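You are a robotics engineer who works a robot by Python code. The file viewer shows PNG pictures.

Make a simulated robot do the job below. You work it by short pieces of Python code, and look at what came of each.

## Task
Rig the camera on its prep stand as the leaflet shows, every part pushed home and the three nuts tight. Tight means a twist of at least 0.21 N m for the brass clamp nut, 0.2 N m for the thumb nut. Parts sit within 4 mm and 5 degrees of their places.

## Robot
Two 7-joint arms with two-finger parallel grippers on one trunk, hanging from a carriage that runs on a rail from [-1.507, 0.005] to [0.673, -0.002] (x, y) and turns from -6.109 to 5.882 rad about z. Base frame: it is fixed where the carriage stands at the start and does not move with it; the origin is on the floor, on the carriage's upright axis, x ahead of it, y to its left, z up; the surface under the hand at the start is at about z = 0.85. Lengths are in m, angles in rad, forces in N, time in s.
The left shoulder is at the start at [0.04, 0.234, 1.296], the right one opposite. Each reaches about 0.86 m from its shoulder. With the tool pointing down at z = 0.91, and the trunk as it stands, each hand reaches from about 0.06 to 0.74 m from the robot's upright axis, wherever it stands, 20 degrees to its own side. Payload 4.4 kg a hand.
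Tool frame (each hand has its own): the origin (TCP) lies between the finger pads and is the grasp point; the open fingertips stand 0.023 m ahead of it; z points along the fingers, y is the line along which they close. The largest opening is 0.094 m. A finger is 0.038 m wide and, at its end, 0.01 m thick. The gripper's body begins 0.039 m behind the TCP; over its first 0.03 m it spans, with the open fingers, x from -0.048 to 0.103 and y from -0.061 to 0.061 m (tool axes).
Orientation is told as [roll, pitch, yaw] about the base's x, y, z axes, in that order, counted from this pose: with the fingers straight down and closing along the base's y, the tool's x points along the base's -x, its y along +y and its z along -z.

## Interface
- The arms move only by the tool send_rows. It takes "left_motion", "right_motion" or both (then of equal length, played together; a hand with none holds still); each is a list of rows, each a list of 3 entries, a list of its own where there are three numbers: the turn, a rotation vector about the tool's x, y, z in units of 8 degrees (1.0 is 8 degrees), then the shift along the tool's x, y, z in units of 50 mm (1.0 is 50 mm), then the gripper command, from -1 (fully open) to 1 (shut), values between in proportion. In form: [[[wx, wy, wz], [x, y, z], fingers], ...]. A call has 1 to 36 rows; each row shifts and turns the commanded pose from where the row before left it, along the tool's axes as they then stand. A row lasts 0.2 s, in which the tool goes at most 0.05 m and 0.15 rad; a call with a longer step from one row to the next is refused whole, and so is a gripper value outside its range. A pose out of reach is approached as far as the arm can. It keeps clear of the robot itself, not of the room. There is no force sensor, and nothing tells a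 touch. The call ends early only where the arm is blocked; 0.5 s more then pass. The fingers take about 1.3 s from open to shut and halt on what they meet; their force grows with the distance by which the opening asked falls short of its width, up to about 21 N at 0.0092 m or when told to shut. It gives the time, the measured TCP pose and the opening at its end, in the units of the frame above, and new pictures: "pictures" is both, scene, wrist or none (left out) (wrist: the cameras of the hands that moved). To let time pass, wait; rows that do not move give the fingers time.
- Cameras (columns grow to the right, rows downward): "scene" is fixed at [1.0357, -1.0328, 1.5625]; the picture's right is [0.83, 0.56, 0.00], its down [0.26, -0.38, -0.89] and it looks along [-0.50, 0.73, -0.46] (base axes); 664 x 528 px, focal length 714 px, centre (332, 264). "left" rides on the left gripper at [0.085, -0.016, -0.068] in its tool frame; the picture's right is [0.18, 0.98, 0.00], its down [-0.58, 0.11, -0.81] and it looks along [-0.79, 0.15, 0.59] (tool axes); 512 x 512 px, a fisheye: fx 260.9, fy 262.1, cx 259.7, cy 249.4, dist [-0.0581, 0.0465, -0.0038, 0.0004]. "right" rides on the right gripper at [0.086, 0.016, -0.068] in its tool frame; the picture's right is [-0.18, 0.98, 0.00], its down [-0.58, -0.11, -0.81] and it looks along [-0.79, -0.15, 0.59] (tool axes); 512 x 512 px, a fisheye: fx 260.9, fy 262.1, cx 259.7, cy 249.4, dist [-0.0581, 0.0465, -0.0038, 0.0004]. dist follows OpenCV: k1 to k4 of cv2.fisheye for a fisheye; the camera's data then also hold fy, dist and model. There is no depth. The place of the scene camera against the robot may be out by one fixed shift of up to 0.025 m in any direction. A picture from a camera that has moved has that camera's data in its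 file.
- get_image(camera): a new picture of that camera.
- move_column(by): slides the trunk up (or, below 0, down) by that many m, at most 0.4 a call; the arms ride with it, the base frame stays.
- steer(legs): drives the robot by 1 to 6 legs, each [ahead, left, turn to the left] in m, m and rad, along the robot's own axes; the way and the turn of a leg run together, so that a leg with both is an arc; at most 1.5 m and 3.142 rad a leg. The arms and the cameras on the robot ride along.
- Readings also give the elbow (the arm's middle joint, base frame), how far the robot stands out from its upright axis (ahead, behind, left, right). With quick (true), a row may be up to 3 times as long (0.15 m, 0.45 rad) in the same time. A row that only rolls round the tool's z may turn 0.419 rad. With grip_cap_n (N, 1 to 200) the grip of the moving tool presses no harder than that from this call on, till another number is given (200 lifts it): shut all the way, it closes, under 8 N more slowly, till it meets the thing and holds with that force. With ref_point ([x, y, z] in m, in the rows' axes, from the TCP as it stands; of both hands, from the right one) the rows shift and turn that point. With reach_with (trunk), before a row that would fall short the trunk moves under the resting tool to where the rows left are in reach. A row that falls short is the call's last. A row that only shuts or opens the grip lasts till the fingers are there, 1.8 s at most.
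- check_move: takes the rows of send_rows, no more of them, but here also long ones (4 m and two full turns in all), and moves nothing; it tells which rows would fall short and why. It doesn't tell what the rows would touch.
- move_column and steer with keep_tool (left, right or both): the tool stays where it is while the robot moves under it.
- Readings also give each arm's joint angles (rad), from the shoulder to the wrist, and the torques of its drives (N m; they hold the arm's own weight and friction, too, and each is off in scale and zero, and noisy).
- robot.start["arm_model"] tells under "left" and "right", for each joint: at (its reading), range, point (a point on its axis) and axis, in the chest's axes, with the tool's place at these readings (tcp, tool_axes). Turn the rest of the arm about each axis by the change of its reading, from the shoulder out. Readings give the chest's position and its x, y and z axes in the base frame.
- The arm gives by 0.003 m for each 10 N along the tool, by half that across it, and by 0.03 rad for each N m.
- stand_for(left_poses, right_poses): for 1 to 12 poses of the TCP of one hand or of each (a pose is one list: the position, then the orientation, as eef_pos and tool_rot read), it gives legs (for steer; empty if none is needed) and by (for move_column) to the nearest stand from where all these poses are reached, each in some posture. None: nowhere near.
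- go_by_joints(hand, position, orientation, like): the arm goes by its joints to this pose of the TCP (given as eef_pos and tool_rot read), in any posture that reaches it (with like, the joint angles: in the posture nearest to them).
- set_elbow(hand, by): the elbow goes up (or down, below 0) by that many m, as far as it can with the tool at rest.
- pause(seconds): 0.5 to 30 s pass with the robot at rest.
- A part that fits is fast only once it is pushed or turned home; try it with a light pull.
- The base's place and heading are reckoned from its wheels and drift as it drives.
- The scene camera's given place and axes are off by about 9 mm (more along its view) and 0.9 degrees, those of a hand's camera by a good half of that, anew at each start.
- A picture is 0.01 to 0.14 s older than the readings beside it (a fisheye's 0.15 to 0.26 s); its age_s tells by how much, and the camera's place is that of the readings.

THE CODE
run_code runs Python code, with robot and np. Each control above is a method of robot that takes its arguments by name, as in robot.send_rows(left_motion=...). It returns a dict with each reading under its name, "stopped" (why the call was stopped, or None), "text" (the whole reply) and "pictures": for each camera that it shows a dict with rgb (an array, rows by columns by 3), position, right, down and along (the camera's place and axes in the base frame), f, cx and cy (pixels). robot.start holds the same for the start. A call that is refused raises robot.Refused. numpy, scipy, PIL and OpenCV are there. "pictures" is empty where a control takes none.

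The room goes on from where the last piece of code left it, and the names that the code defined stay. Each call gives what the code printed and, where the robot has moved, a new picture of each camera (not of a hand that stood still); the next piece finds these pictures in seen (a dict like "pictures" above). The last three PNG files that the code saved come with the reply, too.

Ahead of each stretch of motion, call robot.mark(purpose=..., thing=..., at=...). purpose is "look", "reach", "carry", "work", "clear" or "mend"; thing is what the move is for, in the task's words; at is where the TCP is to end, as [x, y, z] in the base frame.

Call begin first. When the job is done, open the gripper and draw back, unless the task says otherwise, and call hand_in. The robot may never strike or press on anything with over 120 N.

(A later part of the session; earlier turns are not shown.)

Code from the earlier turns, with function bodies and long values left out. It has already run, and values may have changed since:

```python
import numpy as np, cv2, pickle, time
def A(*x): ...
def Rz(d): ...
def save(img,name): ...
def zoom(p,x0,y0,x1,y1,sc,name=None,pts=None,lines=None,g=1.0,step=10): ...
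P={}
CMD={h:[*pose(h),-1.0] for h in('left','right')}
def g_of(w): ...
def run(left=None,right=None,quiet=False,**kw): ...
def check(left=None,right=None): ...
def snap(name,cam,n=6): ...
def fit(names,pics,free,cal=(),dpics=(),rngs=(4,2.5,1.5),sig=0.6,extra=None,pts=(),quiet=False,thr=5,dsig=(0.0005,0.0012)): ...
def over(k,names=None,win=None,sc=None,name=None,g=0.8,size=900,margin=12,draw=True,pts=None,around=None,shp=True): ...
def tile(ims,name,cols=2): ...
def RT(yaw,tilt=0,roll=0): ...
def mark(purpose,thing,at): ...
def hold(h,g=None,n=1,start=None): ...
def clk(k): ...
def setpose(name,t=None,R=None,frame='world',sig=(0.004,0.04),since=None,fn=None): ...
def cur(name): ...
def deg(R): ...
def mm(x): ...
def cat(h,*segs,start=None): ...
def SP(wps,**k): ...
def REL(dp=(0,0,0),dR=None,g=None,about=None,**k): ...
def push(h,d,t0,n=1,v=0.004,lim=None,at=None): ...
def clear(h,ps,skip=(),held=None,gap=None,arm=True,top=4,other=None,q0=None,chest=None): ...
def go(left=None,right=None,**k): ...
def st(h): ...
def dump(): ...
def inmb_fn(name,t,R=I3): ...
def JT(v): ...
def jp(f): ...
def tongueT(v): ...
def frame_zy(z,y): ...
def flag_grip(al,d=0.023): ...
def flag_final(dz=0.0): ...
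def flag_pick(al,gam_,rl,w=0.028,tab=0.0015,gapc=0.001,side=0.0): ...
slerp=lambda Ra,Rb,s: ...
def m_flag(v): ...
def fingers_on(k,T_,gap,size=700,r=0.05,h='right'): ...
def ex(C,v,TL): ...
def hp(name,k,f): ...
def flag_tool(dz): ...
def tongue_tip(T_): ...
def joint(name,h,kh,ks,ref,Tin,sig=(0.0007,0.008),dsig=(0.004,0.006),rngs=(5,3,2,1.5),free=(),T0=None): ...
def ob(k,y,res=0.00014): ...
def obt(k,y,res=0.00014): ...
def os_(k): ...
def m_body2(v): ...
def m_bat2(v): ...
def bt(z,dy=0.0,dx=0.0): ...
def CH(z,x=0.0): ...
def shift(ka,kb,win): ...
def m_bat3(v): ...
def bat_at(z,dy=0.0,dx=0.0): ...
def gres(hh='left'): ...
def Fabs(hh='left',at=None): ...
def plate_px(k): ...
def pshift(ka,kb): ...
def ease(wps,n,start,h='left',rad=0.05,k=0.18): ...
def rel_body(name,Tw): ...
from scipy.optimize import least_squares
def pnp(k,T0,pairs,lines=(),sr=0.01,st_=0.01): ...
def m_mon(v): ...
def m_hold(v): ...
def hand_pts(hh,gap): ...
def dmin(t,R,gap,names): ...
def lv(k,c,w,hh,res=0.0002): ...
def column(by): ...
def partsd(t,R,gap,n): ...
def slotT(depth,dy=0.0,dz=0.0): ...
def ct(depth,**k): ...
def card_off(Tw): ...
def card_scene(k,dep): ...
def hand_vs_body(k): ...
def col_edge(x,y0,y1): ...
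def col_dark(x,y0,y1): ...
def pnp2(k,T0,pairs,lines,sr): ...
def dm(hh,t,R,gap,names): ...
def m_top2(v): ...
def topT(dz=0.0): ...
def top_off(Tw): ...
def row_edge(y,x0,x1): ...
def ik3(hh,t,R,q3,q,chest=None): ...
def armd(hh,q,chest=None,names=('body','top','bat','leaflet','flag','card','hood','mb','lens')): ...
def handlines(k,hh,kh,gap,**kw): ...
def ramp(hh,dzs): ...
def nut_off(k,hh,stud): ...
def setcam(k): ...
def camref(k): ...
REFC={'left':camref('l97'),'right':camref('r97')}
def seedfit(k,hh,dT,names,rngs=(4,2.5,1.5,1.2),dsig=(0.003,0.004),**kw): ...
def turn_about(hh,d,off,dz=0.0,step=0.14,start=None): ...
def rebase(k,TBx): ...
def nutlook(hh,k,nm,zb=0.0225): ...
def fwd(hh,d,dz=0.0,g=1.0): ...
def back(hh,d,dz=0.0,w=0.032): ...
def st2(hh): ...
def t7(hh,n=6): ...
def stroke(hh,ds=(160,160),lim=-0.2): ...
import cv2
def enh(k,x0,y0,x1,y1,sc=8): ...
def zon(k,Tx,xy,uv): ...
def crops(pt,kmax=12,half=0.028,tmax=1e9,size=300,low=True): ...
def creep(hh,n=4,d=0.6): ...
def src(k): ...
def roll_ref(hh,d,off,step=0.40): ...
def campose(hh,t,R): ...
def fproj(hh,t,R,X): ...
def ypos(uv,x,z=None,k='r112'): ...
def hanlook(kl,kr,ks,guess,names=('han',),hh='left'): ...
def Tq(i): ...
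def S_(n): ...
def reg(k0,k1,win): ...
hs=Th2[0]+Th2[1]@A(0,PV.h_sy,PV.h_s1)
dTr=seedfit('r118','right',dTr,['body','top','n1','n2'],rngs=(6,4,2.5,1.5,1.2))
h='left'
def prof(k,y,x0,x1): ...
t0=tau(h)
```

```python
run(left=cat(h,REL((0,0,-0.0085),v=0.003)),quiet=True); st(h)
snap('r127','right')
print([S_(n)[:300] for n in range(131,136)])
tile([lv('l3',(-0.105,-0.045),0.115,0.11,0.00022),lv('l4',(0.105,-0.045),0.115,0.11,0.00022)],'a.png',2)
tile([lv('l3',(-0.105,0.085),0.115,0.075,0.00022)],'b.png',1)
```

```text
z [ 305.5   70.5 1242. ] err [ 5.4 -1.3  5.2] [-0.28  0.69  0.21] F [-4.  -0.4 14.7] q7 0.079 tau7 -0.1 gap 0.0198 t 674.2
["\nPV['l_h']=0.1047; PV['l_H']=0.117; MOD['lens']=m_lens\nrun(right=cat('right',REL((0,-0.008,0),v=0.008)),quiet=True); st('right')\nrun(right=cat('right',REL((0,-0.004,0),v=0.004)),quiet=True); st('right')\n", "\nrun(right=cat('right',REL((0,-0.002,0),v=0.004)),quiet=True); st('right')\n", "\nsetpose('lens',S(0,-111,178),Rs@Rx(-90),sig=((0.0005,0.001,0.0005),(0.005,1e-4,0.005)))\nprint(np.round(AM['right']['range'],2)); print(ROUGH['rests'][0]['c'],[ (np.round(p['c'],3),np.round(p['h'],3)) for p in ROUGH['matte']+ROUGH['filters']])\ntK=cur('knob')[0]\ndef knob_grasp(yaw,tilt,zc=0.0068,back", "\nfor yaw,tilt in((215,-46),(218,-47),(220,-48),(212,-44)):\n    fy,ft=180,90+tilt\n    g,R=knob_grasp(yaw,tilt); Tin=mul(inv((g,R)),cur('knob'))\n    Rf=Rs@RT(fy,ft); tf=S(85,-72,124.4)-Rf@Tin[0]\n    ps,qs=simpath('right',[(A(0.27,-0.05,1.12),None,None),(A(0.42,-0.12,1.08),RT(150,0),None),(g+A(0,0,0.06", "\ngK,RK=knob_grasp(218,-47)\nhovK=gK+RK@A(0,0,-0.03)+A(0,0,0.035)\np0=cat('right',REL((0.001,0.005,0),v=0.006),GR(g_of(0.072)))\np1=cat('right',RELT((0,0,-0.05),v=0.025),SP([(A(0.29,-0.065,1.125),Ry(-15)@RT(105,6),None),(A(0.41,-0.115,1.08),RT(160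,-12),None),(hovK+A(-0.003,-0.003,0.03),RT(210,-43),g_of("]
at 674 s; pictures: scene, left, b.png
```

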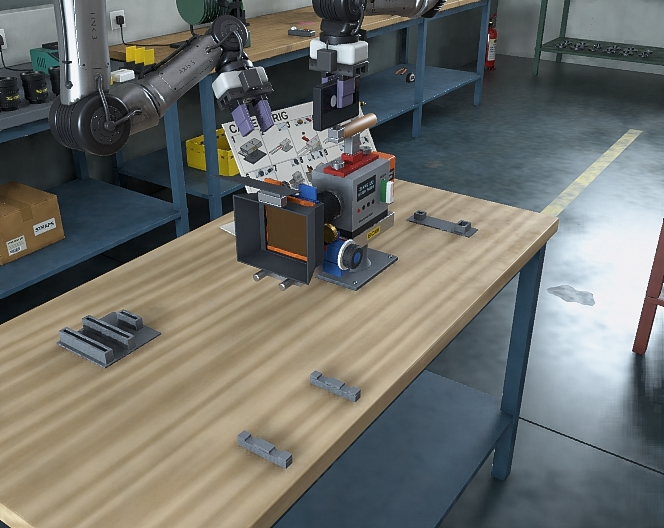

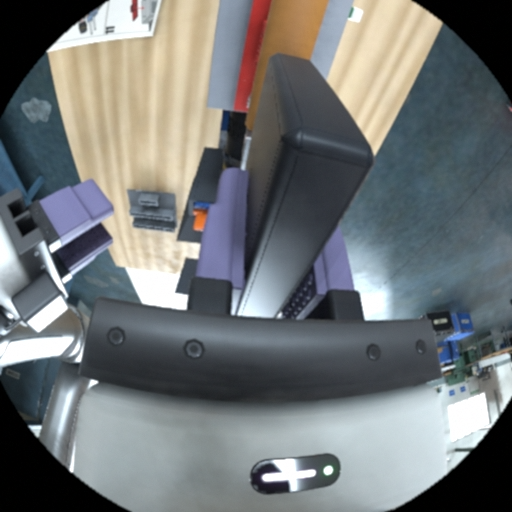

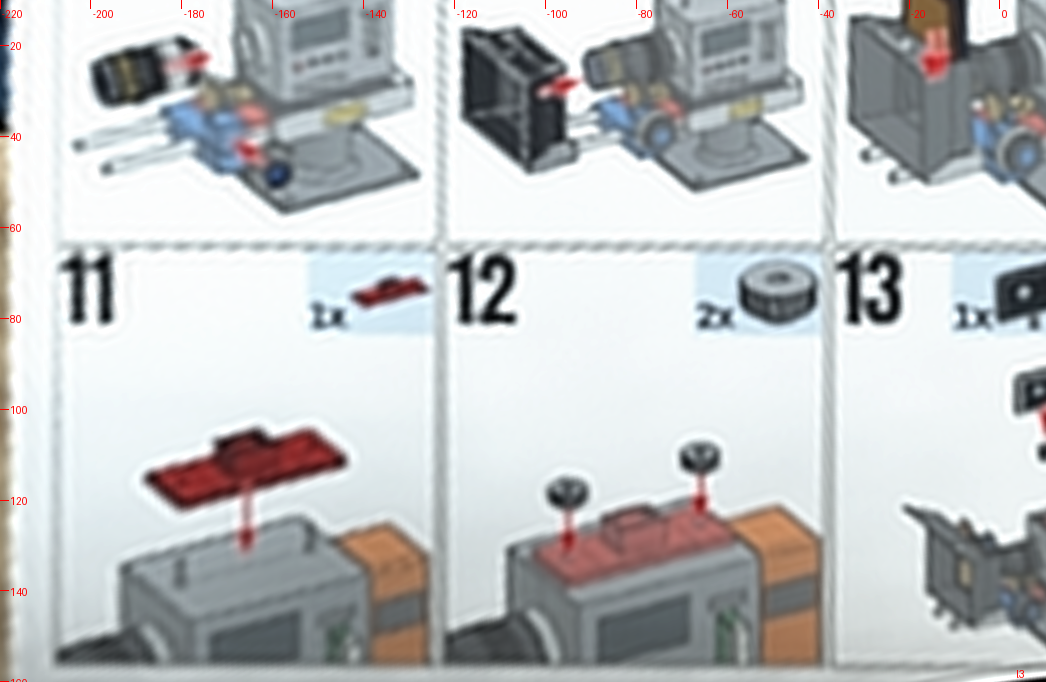

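```python
def reg2(k0,k1,win):
    x0,y0,x1,y1=win
    a=cv2.GaussianBlur(P[k0]['rgb'].astype(np.float32).mean(2),(0,0),1.0); b=cv2.GaussianBlur(P[k1]['rgb'].astype(np.float32).mean(2),(0,0),1.0)
    from scipy.ndimage import map_coordinates
    Y,X=np.mgrid[y0:y1,x0:x1]
    def f(p): return (map_coordinates(b,[Y+p[1]-1,X+p[0]-1],order=1)*p[2]+p[3]-1-a[y0:y1,x0:x1]).ravel()
    o=least_squares(f,[1.01,1.01,1,1],diff_step=0.02); return np.round(o.x[:2]-1,2)
snap('l138','left')
print('monitor corner', [(a,b,reg2(a,b,(275,122,372,175))) for a,b in (('l135','l136'),('l136','l137'),('l137','l138'))])
print('finger', [(a,b,reg2(a,b,(200,205,245,300))) for a,b in (('l135','l136'),('l136','l137'),('l137','l138'))])
print('handle end', [(a,b,reg2(a,b,(345,72,390,120))) for a,b in (('l127','l128'),('l128','l129'))])
print('finger', [(a,b,reg2(a,b,(185,255,235,300))) for a,b in (('l127','l128'),('l128','l129'))])
tile([zoom(P[k],330,50,400,120,6) for k in ('l127','l128','l129')],'a.png',3)
```

```text
monitor corner [('l135', 'l136', array([0.17, 0.27])), ('l136', 'l137', array([0.05, 0.01])), ('l137', 'l138', array([0.  , 0.04]))]
finger [('l135', 'l136', array([0.32, 0.49])), ('l136', 'l137', array([0.02, 0.13])), ('l137', 'l138', array([-0.01, -0.01]))]
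handle end [('l127', 'l128', array([-0.14, -0.22])), ('l128', 'l129', array([0.34, 0.4 ]))]
finger [('l127', 'l128', array([ 0.03, -0.1 ])), ('l128', 'l129', array([0.08, 0.06]))]
at 674 s; pictures: a.png
```

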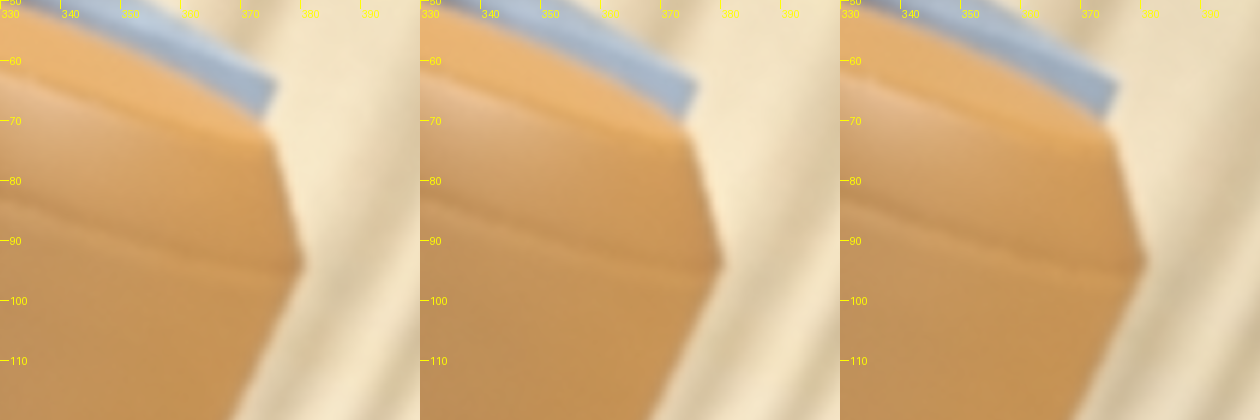

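```python
from scipy.ndimage import map_coordinates
def hole_c(k,g0):
    im=P[k]['rgb'].astype(float).mean(2); x0,y0=g0
    sub=cv2.GaussianBlur(im,(0,0),1.0)[y0-12:y0+13,x0-14:x0+15]
    ring=np.percentile(sub,75); w=np.clip(ring*0.72-sub,0,None)**0.5
    Y,X=np.mgrid[y0-12:y0+13,x0-14:x0+15]; return A((w*X).sum()/w.sum(),(w*Y).sum()/w.sum())
def strip(k,hh):
    # unwrap the near side of the knurl, nut pose from the hole's centre at tool z=10
    c=hole_c(k,(265,225) if hh=='left' else (266,215))
    ref=REFC[hh]
    def pr(X):
        d=(X-ref[0])@ref[1]; rho=np.hypot(d[...,0],d[...,1]); th=np.arctan2(rho,d[...,2]); rr=th*(1-0.0581*th**2+0.0465*th**4)/rho
        return np.stack([259.7+260.9*rr*d[...,0],249.4+262.1*rr*d[...,1]],-1)
    o=least_squares(lambda p:pr(A(0.0,p[0],p[1]))-c,[0,0.01],x_scale=0.001).x
    ph=np.radians(np.linspace(-65,65,261)); zz=np.linspace(-0.0025,0.010,51)
    X=np.stack([0.01245*np.cos(ph)[None]+0*zz[:,None],o[0]+0.01245*np.sin(ph)[None]+0*zz[:,None],o[1]+zz[:,None]+0*ph[None]],-1)
    uv=pr(X); im=P[k]['rgb'].astype(float).mean(2); s_=map_coordinates(im,[uv[...,1],uv[...,0]],order=3)
    d=s_-cv2.GaussianBlur(s_,(0,0),sigmaX=14,sigmaY=0.1); d=d/(d.std(1,keepdims=True)+3)
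    out=np.dstack([cv2.resize(np.clip(128+70*d,0,255).astype(np.uint8),None,fx=4,fy=1.6)]*3).copy()
    yaw=np.degrees(P[k]['st'][hh+'_tool_rot'][2])
    cv2.putText(out,f'{k} yaw {yaw:.0f}',(4,16),0,0.55,(255,0,0),2)
    for a_ in range(-54,55,18): cv2.line(out,(int((a_+65)*8),70),(int((a_+65)*8),81),(0,255,0),1)
    return out
ks=[('l100','left'),('l101','left'),('l102','left'),('l103','left'),('l115','left'),('l116','left'),('l117','left'),('l118','left'),('r100','right'),('r101','right'),('r102','right'),('r108','right'),('r109','right')]
save(np.vstack([strip(*x) for x in ks]),'a.png')
```

```text
at 674 s; pictures: a.png
```

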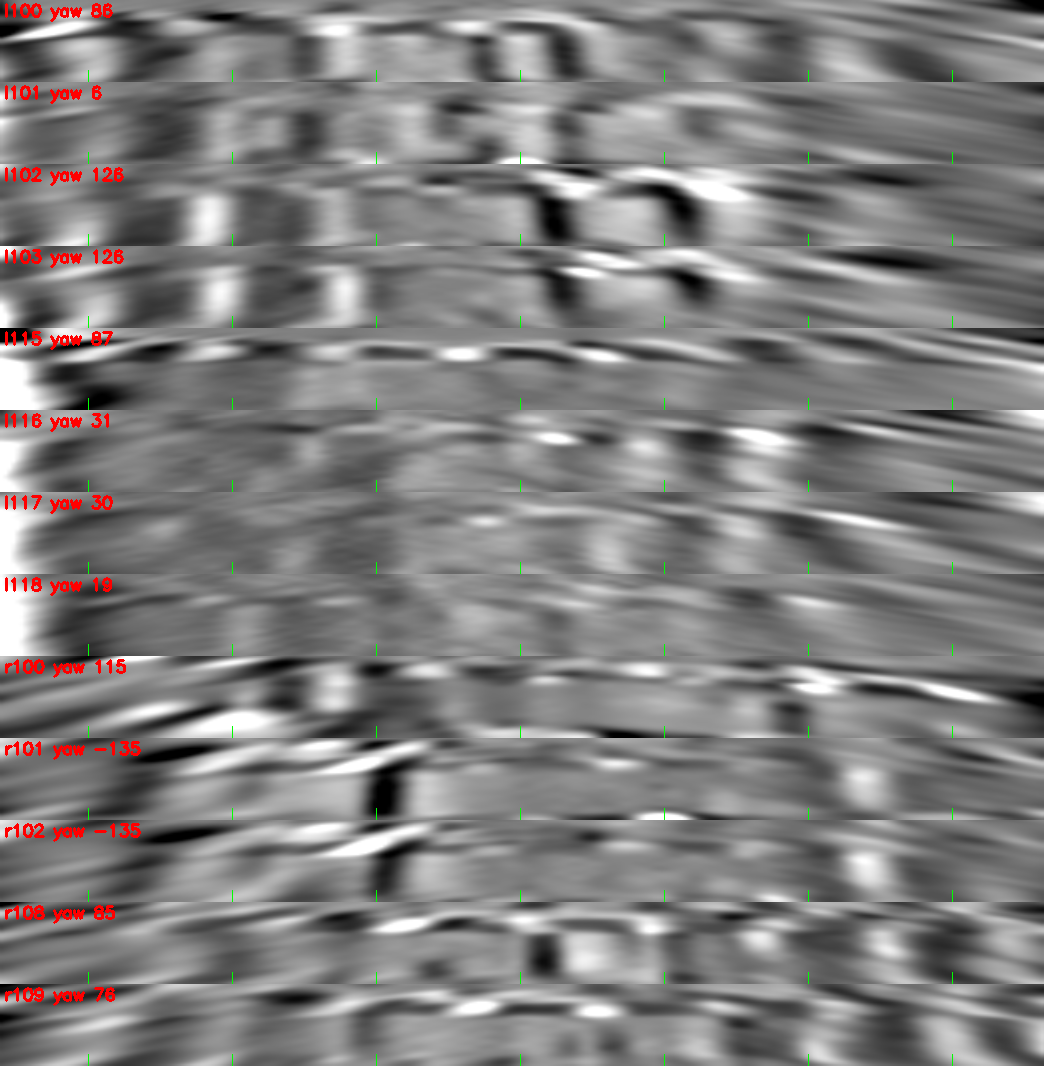

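```python
Tm2=(hs+A(0,0.0005,-0.016-0.003),Rz(-0.34)); setpose('mon',*Tm2,sig=(0.0015,0.008),since=clk('r127')-0.05)
t_,R_,g_=CMD[h]; s1=(t_+A(0,0,0.004),R_,1.0); s2=(s1[0],R_,g_of(0.05))
endL=A(0.33,0.33,1.30)
pl=cat(h,SP([(s2[0]+A(0,0.012,0.04),R_,g_of(0.05)),(s2[0]+A(0,0.08,0.065),R_,g_of(0.06)),(endL,RT(-95,10),-1.0)],v=0.03,rad=0.03),start=s2)
print(len(pl)); clear('left',pl,top=4,other=CMD['right'])
c=check(left=[s1,s2]+pl); assert 'every row' in c['text']
mark('clear','monitor',endL)
run(left=[s1,s2],quiet=True); st2(h)
r=go(left=pl)
snap('l139','left'); snap('r128','right'); snap('s121','scene')
save(zoom(P['s121'],215,60,415,310,5),'a.png')
tile([zoom(P[k],375,185,435,260,8) for k in ('r125','r127','r128')],'c.png',3)
```

```text
10
left [('mon/hand', 10.5, 0), ('han/hand', 70.3, 0), ('other hand/hand', 83.9, 0), ('mon/arm', 108.2, 0)] ik 0.0 [ 0.96  1.38 -1.4   2.29  1.31 -1.19 -0.75]
every row is in reach
[ 305.5   70.5 1243. ] err [ 5.4 -1.3  2.2] [-0.06  0.4   0.21] q7 0.091 q3 -1.573 tau7 -0.01 gap 0.0498 t 675.3
t 678.1 chest [0.0005, -0.0015, 1.604]
left pos [0.3352 0.3293 1.2988] err mm [ 5.2 -0.7 -1.2] deg [-0.26 -0.09  0.2 ] gap 0.0939 
   q [0.941, 1.372, -1.379, 2.278, 1.319, -1.194, -0.752] tau [9.06, 8.13, 10.17, 1.98, 0.0, 0.18, 0.02] elbow [0.1305, 0.5936, 1.5462]
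at 678 s; pictures: scene, left, a.png, c.png
```

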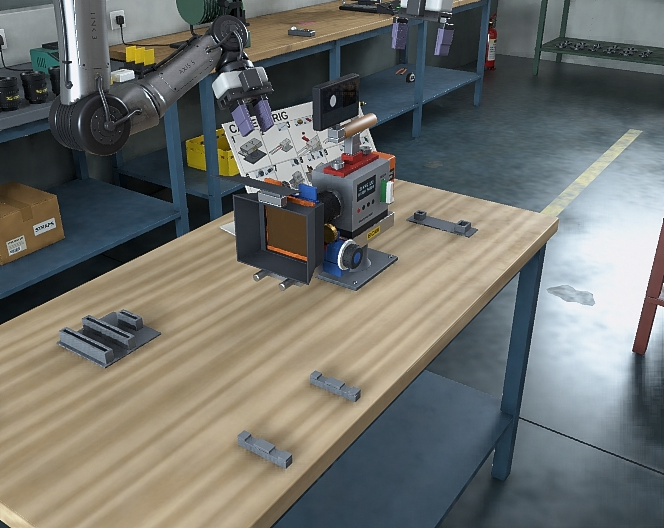

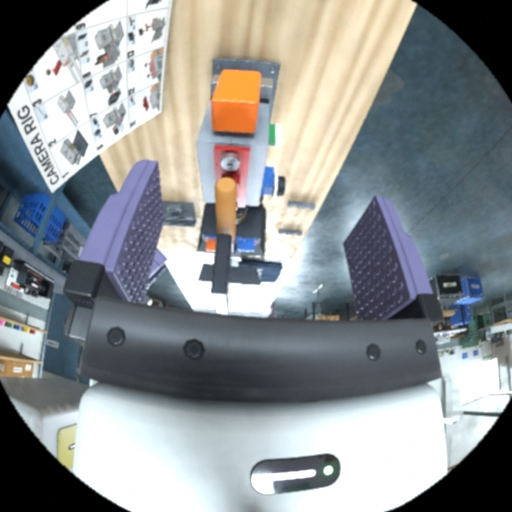

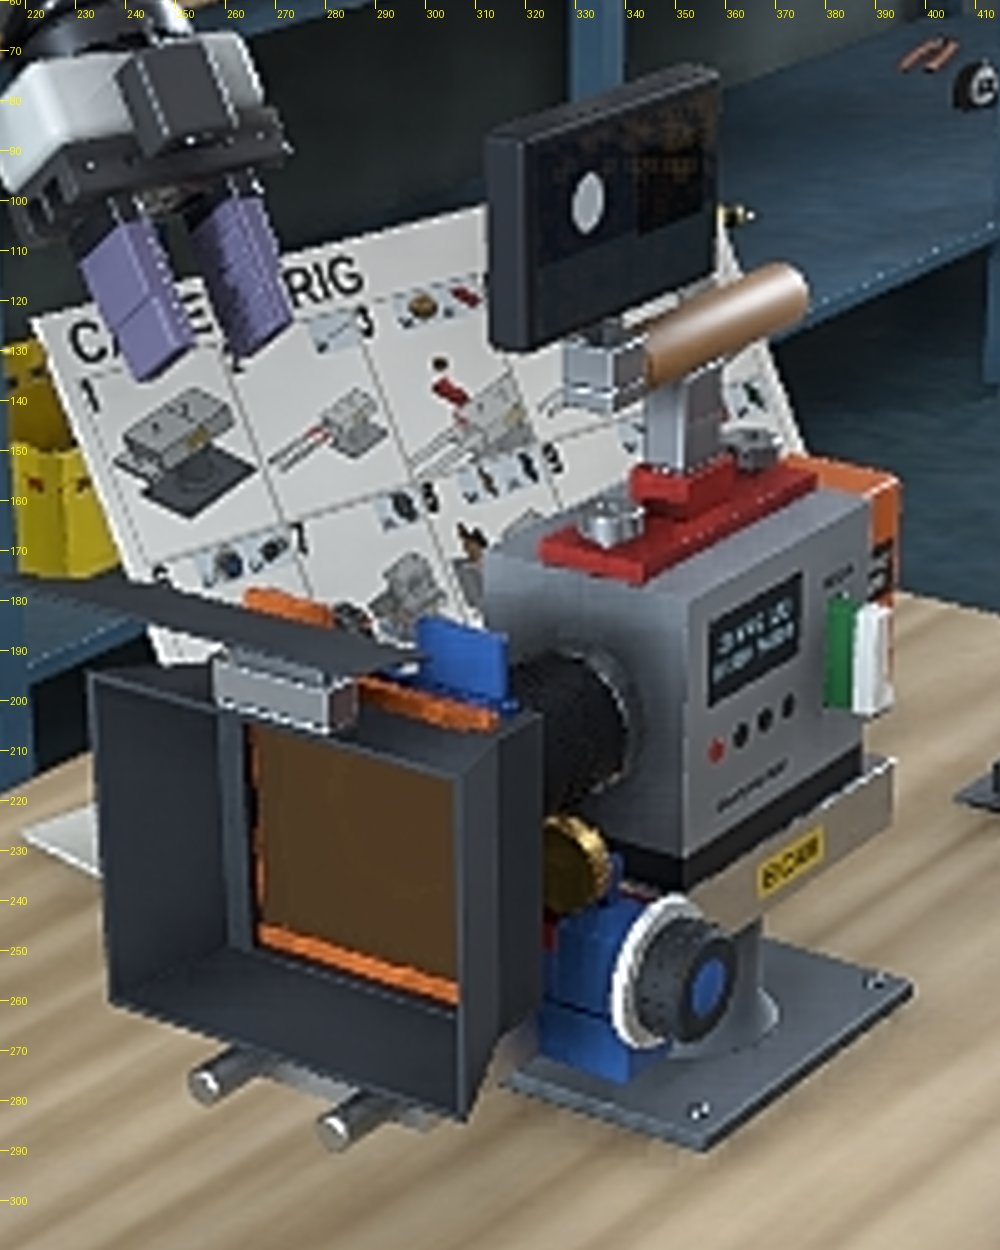

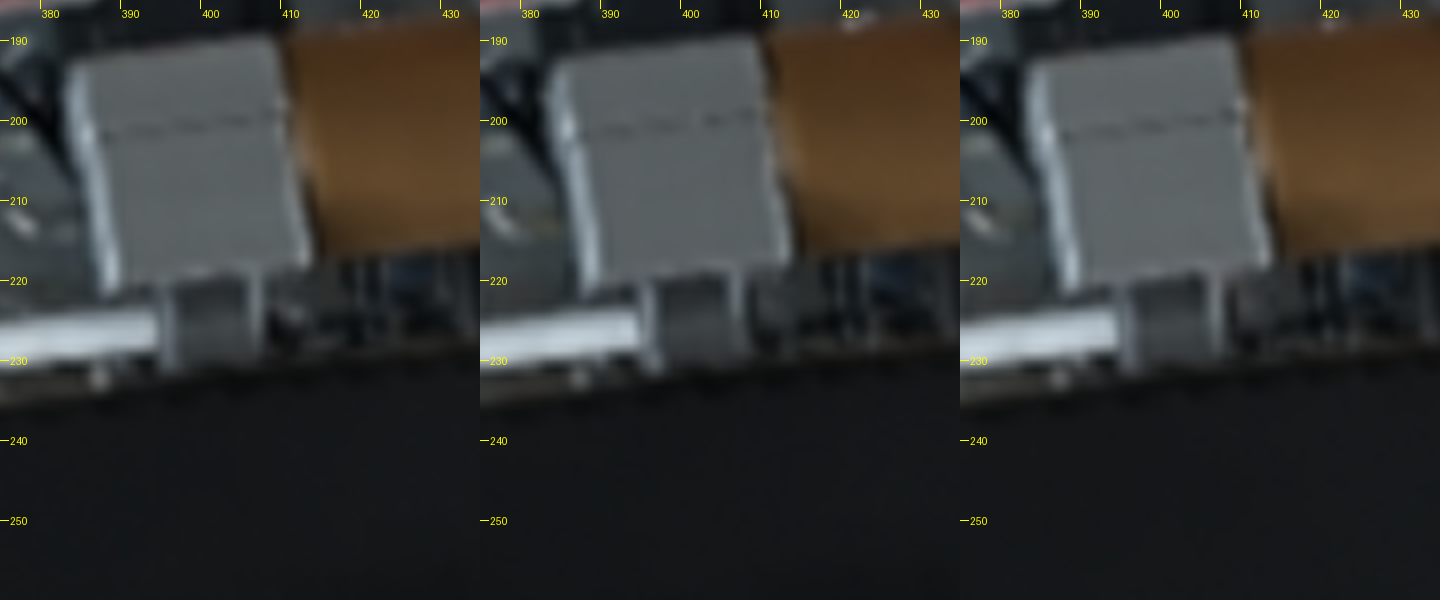

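```python
names=['stand','body','rodA','rodB','clamp','nb','sup','ff','lens','knob','mb','fo','fb','flag','bat','card','top','n1','n2','han','mon']
seedfit('r128','right',dTr,['body','top','n1','n2','han'],rngs=(4,2.5,1.5,1.2))
seedfit('l139','left',A(0.005,0.001,0.001),['body','top','bat','stand','han'],rngs=(8,6,4,2.5,1.5,1.2))
fit(['body','top','n1','n2','han','stand'],['s121'],[],dpics=['s121'],rngs=(2,1.2),dsig=(0.003,0.002),quiet=True)
f=setpose('mon',*Tm2,sig=(0.002,0.04),since=clk('s121')-0.05)
fit(['mon'],['s121','r128','l139'],[f],rngs=(4,2.5,1.5,1.2))
Tw=cur('mon'); print('monitor stem - socket',mm(Tw[0]+A(0,0,0.003)-hs),deg(Tw[1]@Rz(0.34)))
save(over('s121',names,win=(210,65,405,300),size=1300),'a.png')
tile([over('r128',names,win=(130,0,512,290),size=1200),over('l139',names,win=(180,50,310,300),size=900)],'b.png',2)
from scipy.ndimage import map_coordinates
for nm,win in (('matte box',(228,200,245,265)),('matte box r',(300,205,324,285)),('flag',(215,176,300,197)),('rod ends',(248,270,292,293)),('knob',(336,238,365,272)),('body',(352,170,378,225)),('card',(379,178,394,205))):
    print(nm,[reg2(k0,'s121',win) for k0 in ('s89','s102')])
```

```text
r128 [ 0.2  0.2 -0.2 -0.5  3.3 -3.2]; n {'r128': 338} rms 0.55

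l139 [ 1.7  1.1  0.   0.6 -2.2 -4. ]; n {'l139': 276} rms 0.46
mon4_x=-1.4(0.5) mon4_y=0.6(0.3) mon4_z=-0.5(0.2) mon4_rx=8.2(3.4) mon4_ry=14.5(5.7) mon4_rz=-16.9(3.9)
n {'s121': 76, 'r128': 19, 'l139': 55} rms 0.5
monitor stem - socket [ -1.4   1.1 -16.5] [ 0.47  0.83 -0.97]
matte box [array([ 0.04, -0.03]), array([-0.01, -0.02])]
matte box r [array([ 0.06, -0.08]), array([ 0.04, -0.06])]
flag [array([-0.06, -0.  ]), array([0.01, 0.02])]
rod ends [array([-0.01,  0.02]), array([-0.01, -0.02])]
knob [array([ 0.01, -0.11]), array([-0.04,  0.01])]
body [array([0.1 , 0.16]), array([0.07, 0.01])]
card [array([ 0.16, -0.12]), array([0.06, 0.04])]
at 678 s; pictures: a.png, b.png
```

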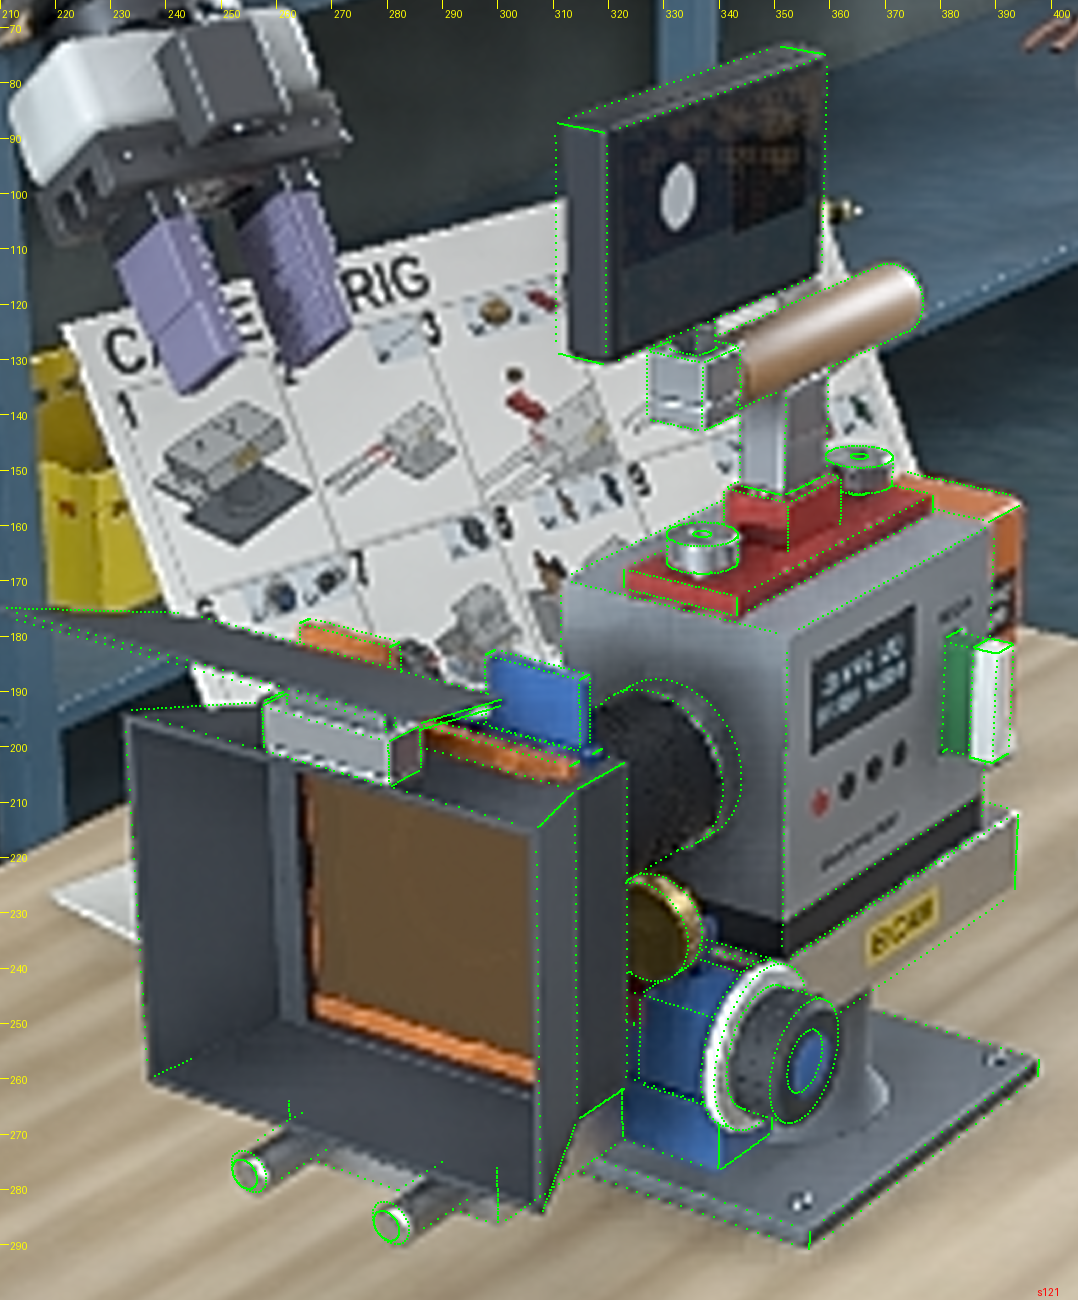

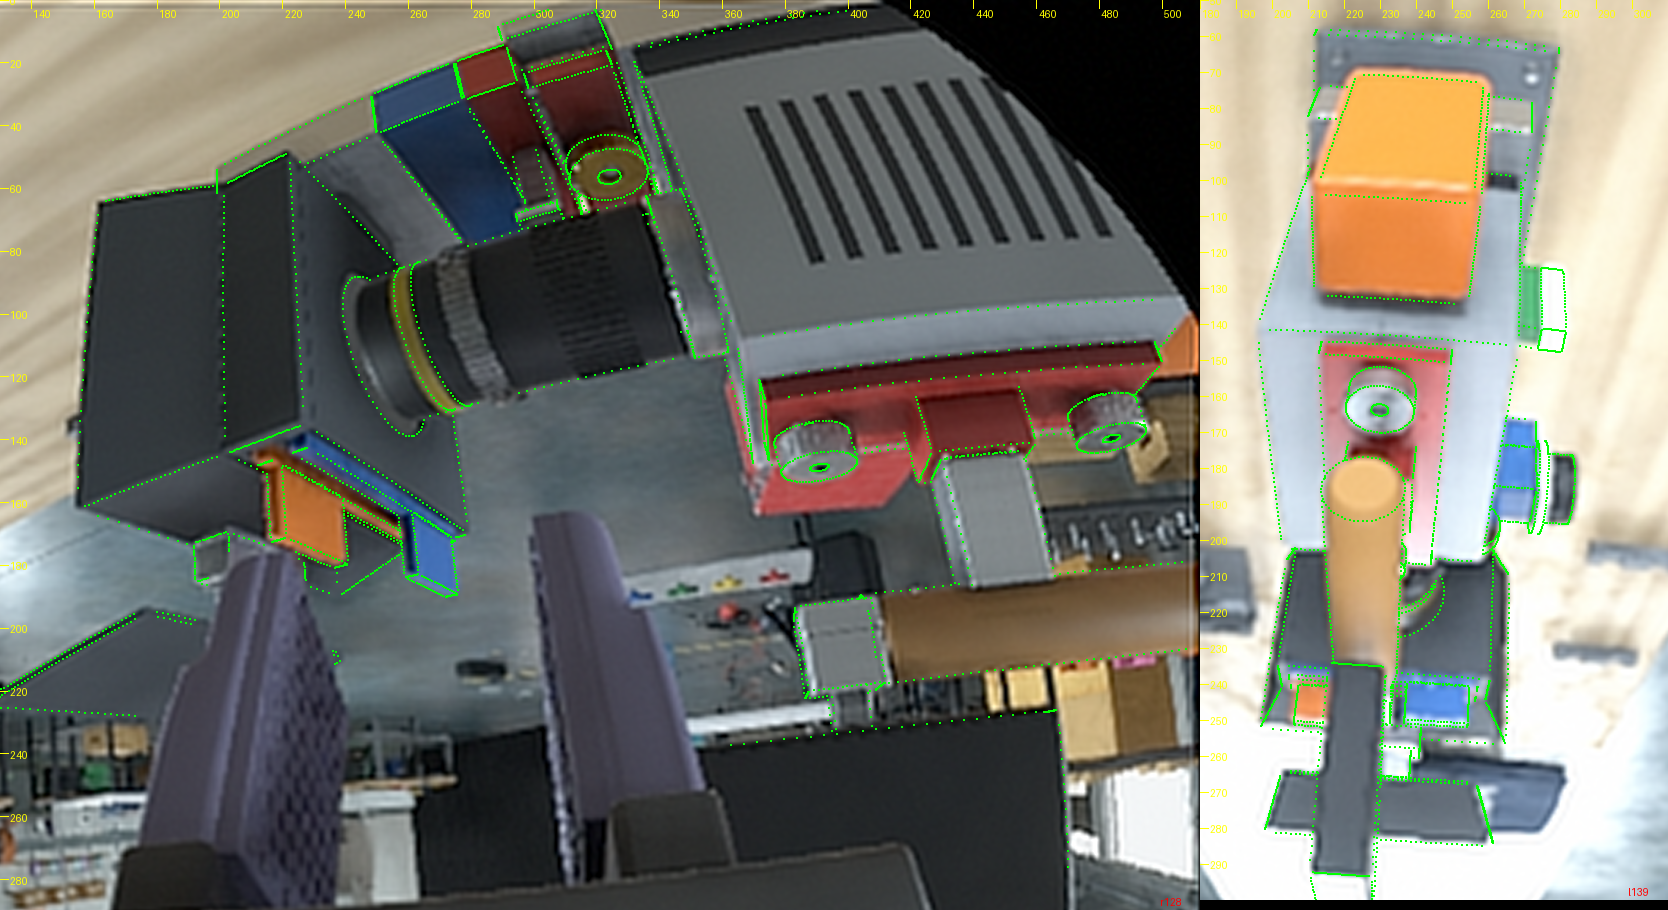

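```python
t_,R_,g_=CMD['right']; endR=t_+A(-0.02,-0.05,0.0)
pr=ease([(endR,RT(-17,25),-1.0)],5,CMD['right'],h='right')
clear('right',pr,top=3); c=check(right=pr); assert 'every row' in c['text']
mark('clear','camera rig',endR)
r=go(right=pr)
snap('s122','scene')
print([reg2('s121','s122',w) for w in ((312,76,360,130),(228,200,324,285),(352,170,394,225))])
```

```text
right [('mon/hand', 86.8, 0), ('han/hand', 89.0, 0), ('flag/hand', 97.4, 3)] ik 0.0 [-0.05  0.38 -1.38  2.32 -0.45 -1.95  1.52]
every row is in reach
t 679.6 chest [0.0004, -0.0014, 1.6035]
right pos [ 0.1455 -0.0562  1.1865] err mm [ 0.5 -1.2  1.5] deg [0.24 0.07 0.25] gap 0.0939 
   q [-0.199, 0.351, -1.246, 2.327, -0.541, -1.876, 1.375] tau [-0.05, -0.82, -0.64, 6.41, -0.43, -0.05, 0.04] elbow [-0.0226, -0.3367, 1.2463]
[array([ 0.01, -0.02]), array([-0.01, -0.  ]), array([ 0.02, -0.02])]
at 680 s; pictures: scene, right
```

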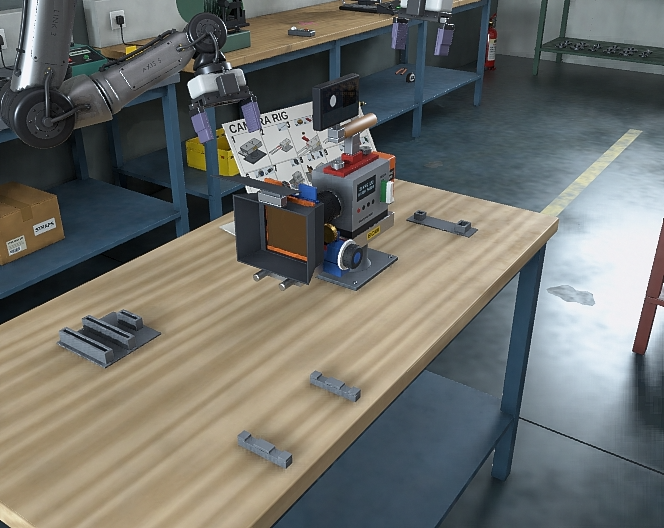

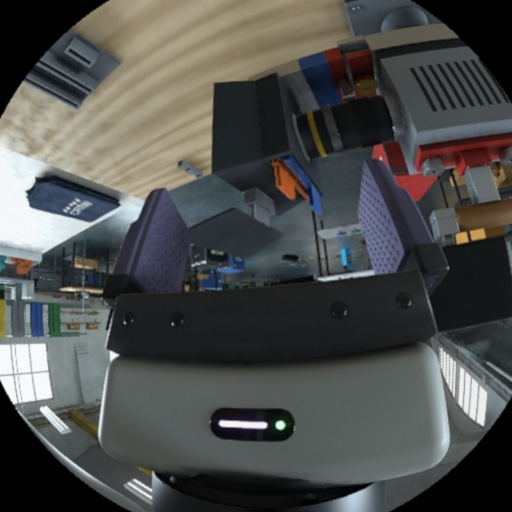

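Request:
hand_in()

```text
Handed in.
```

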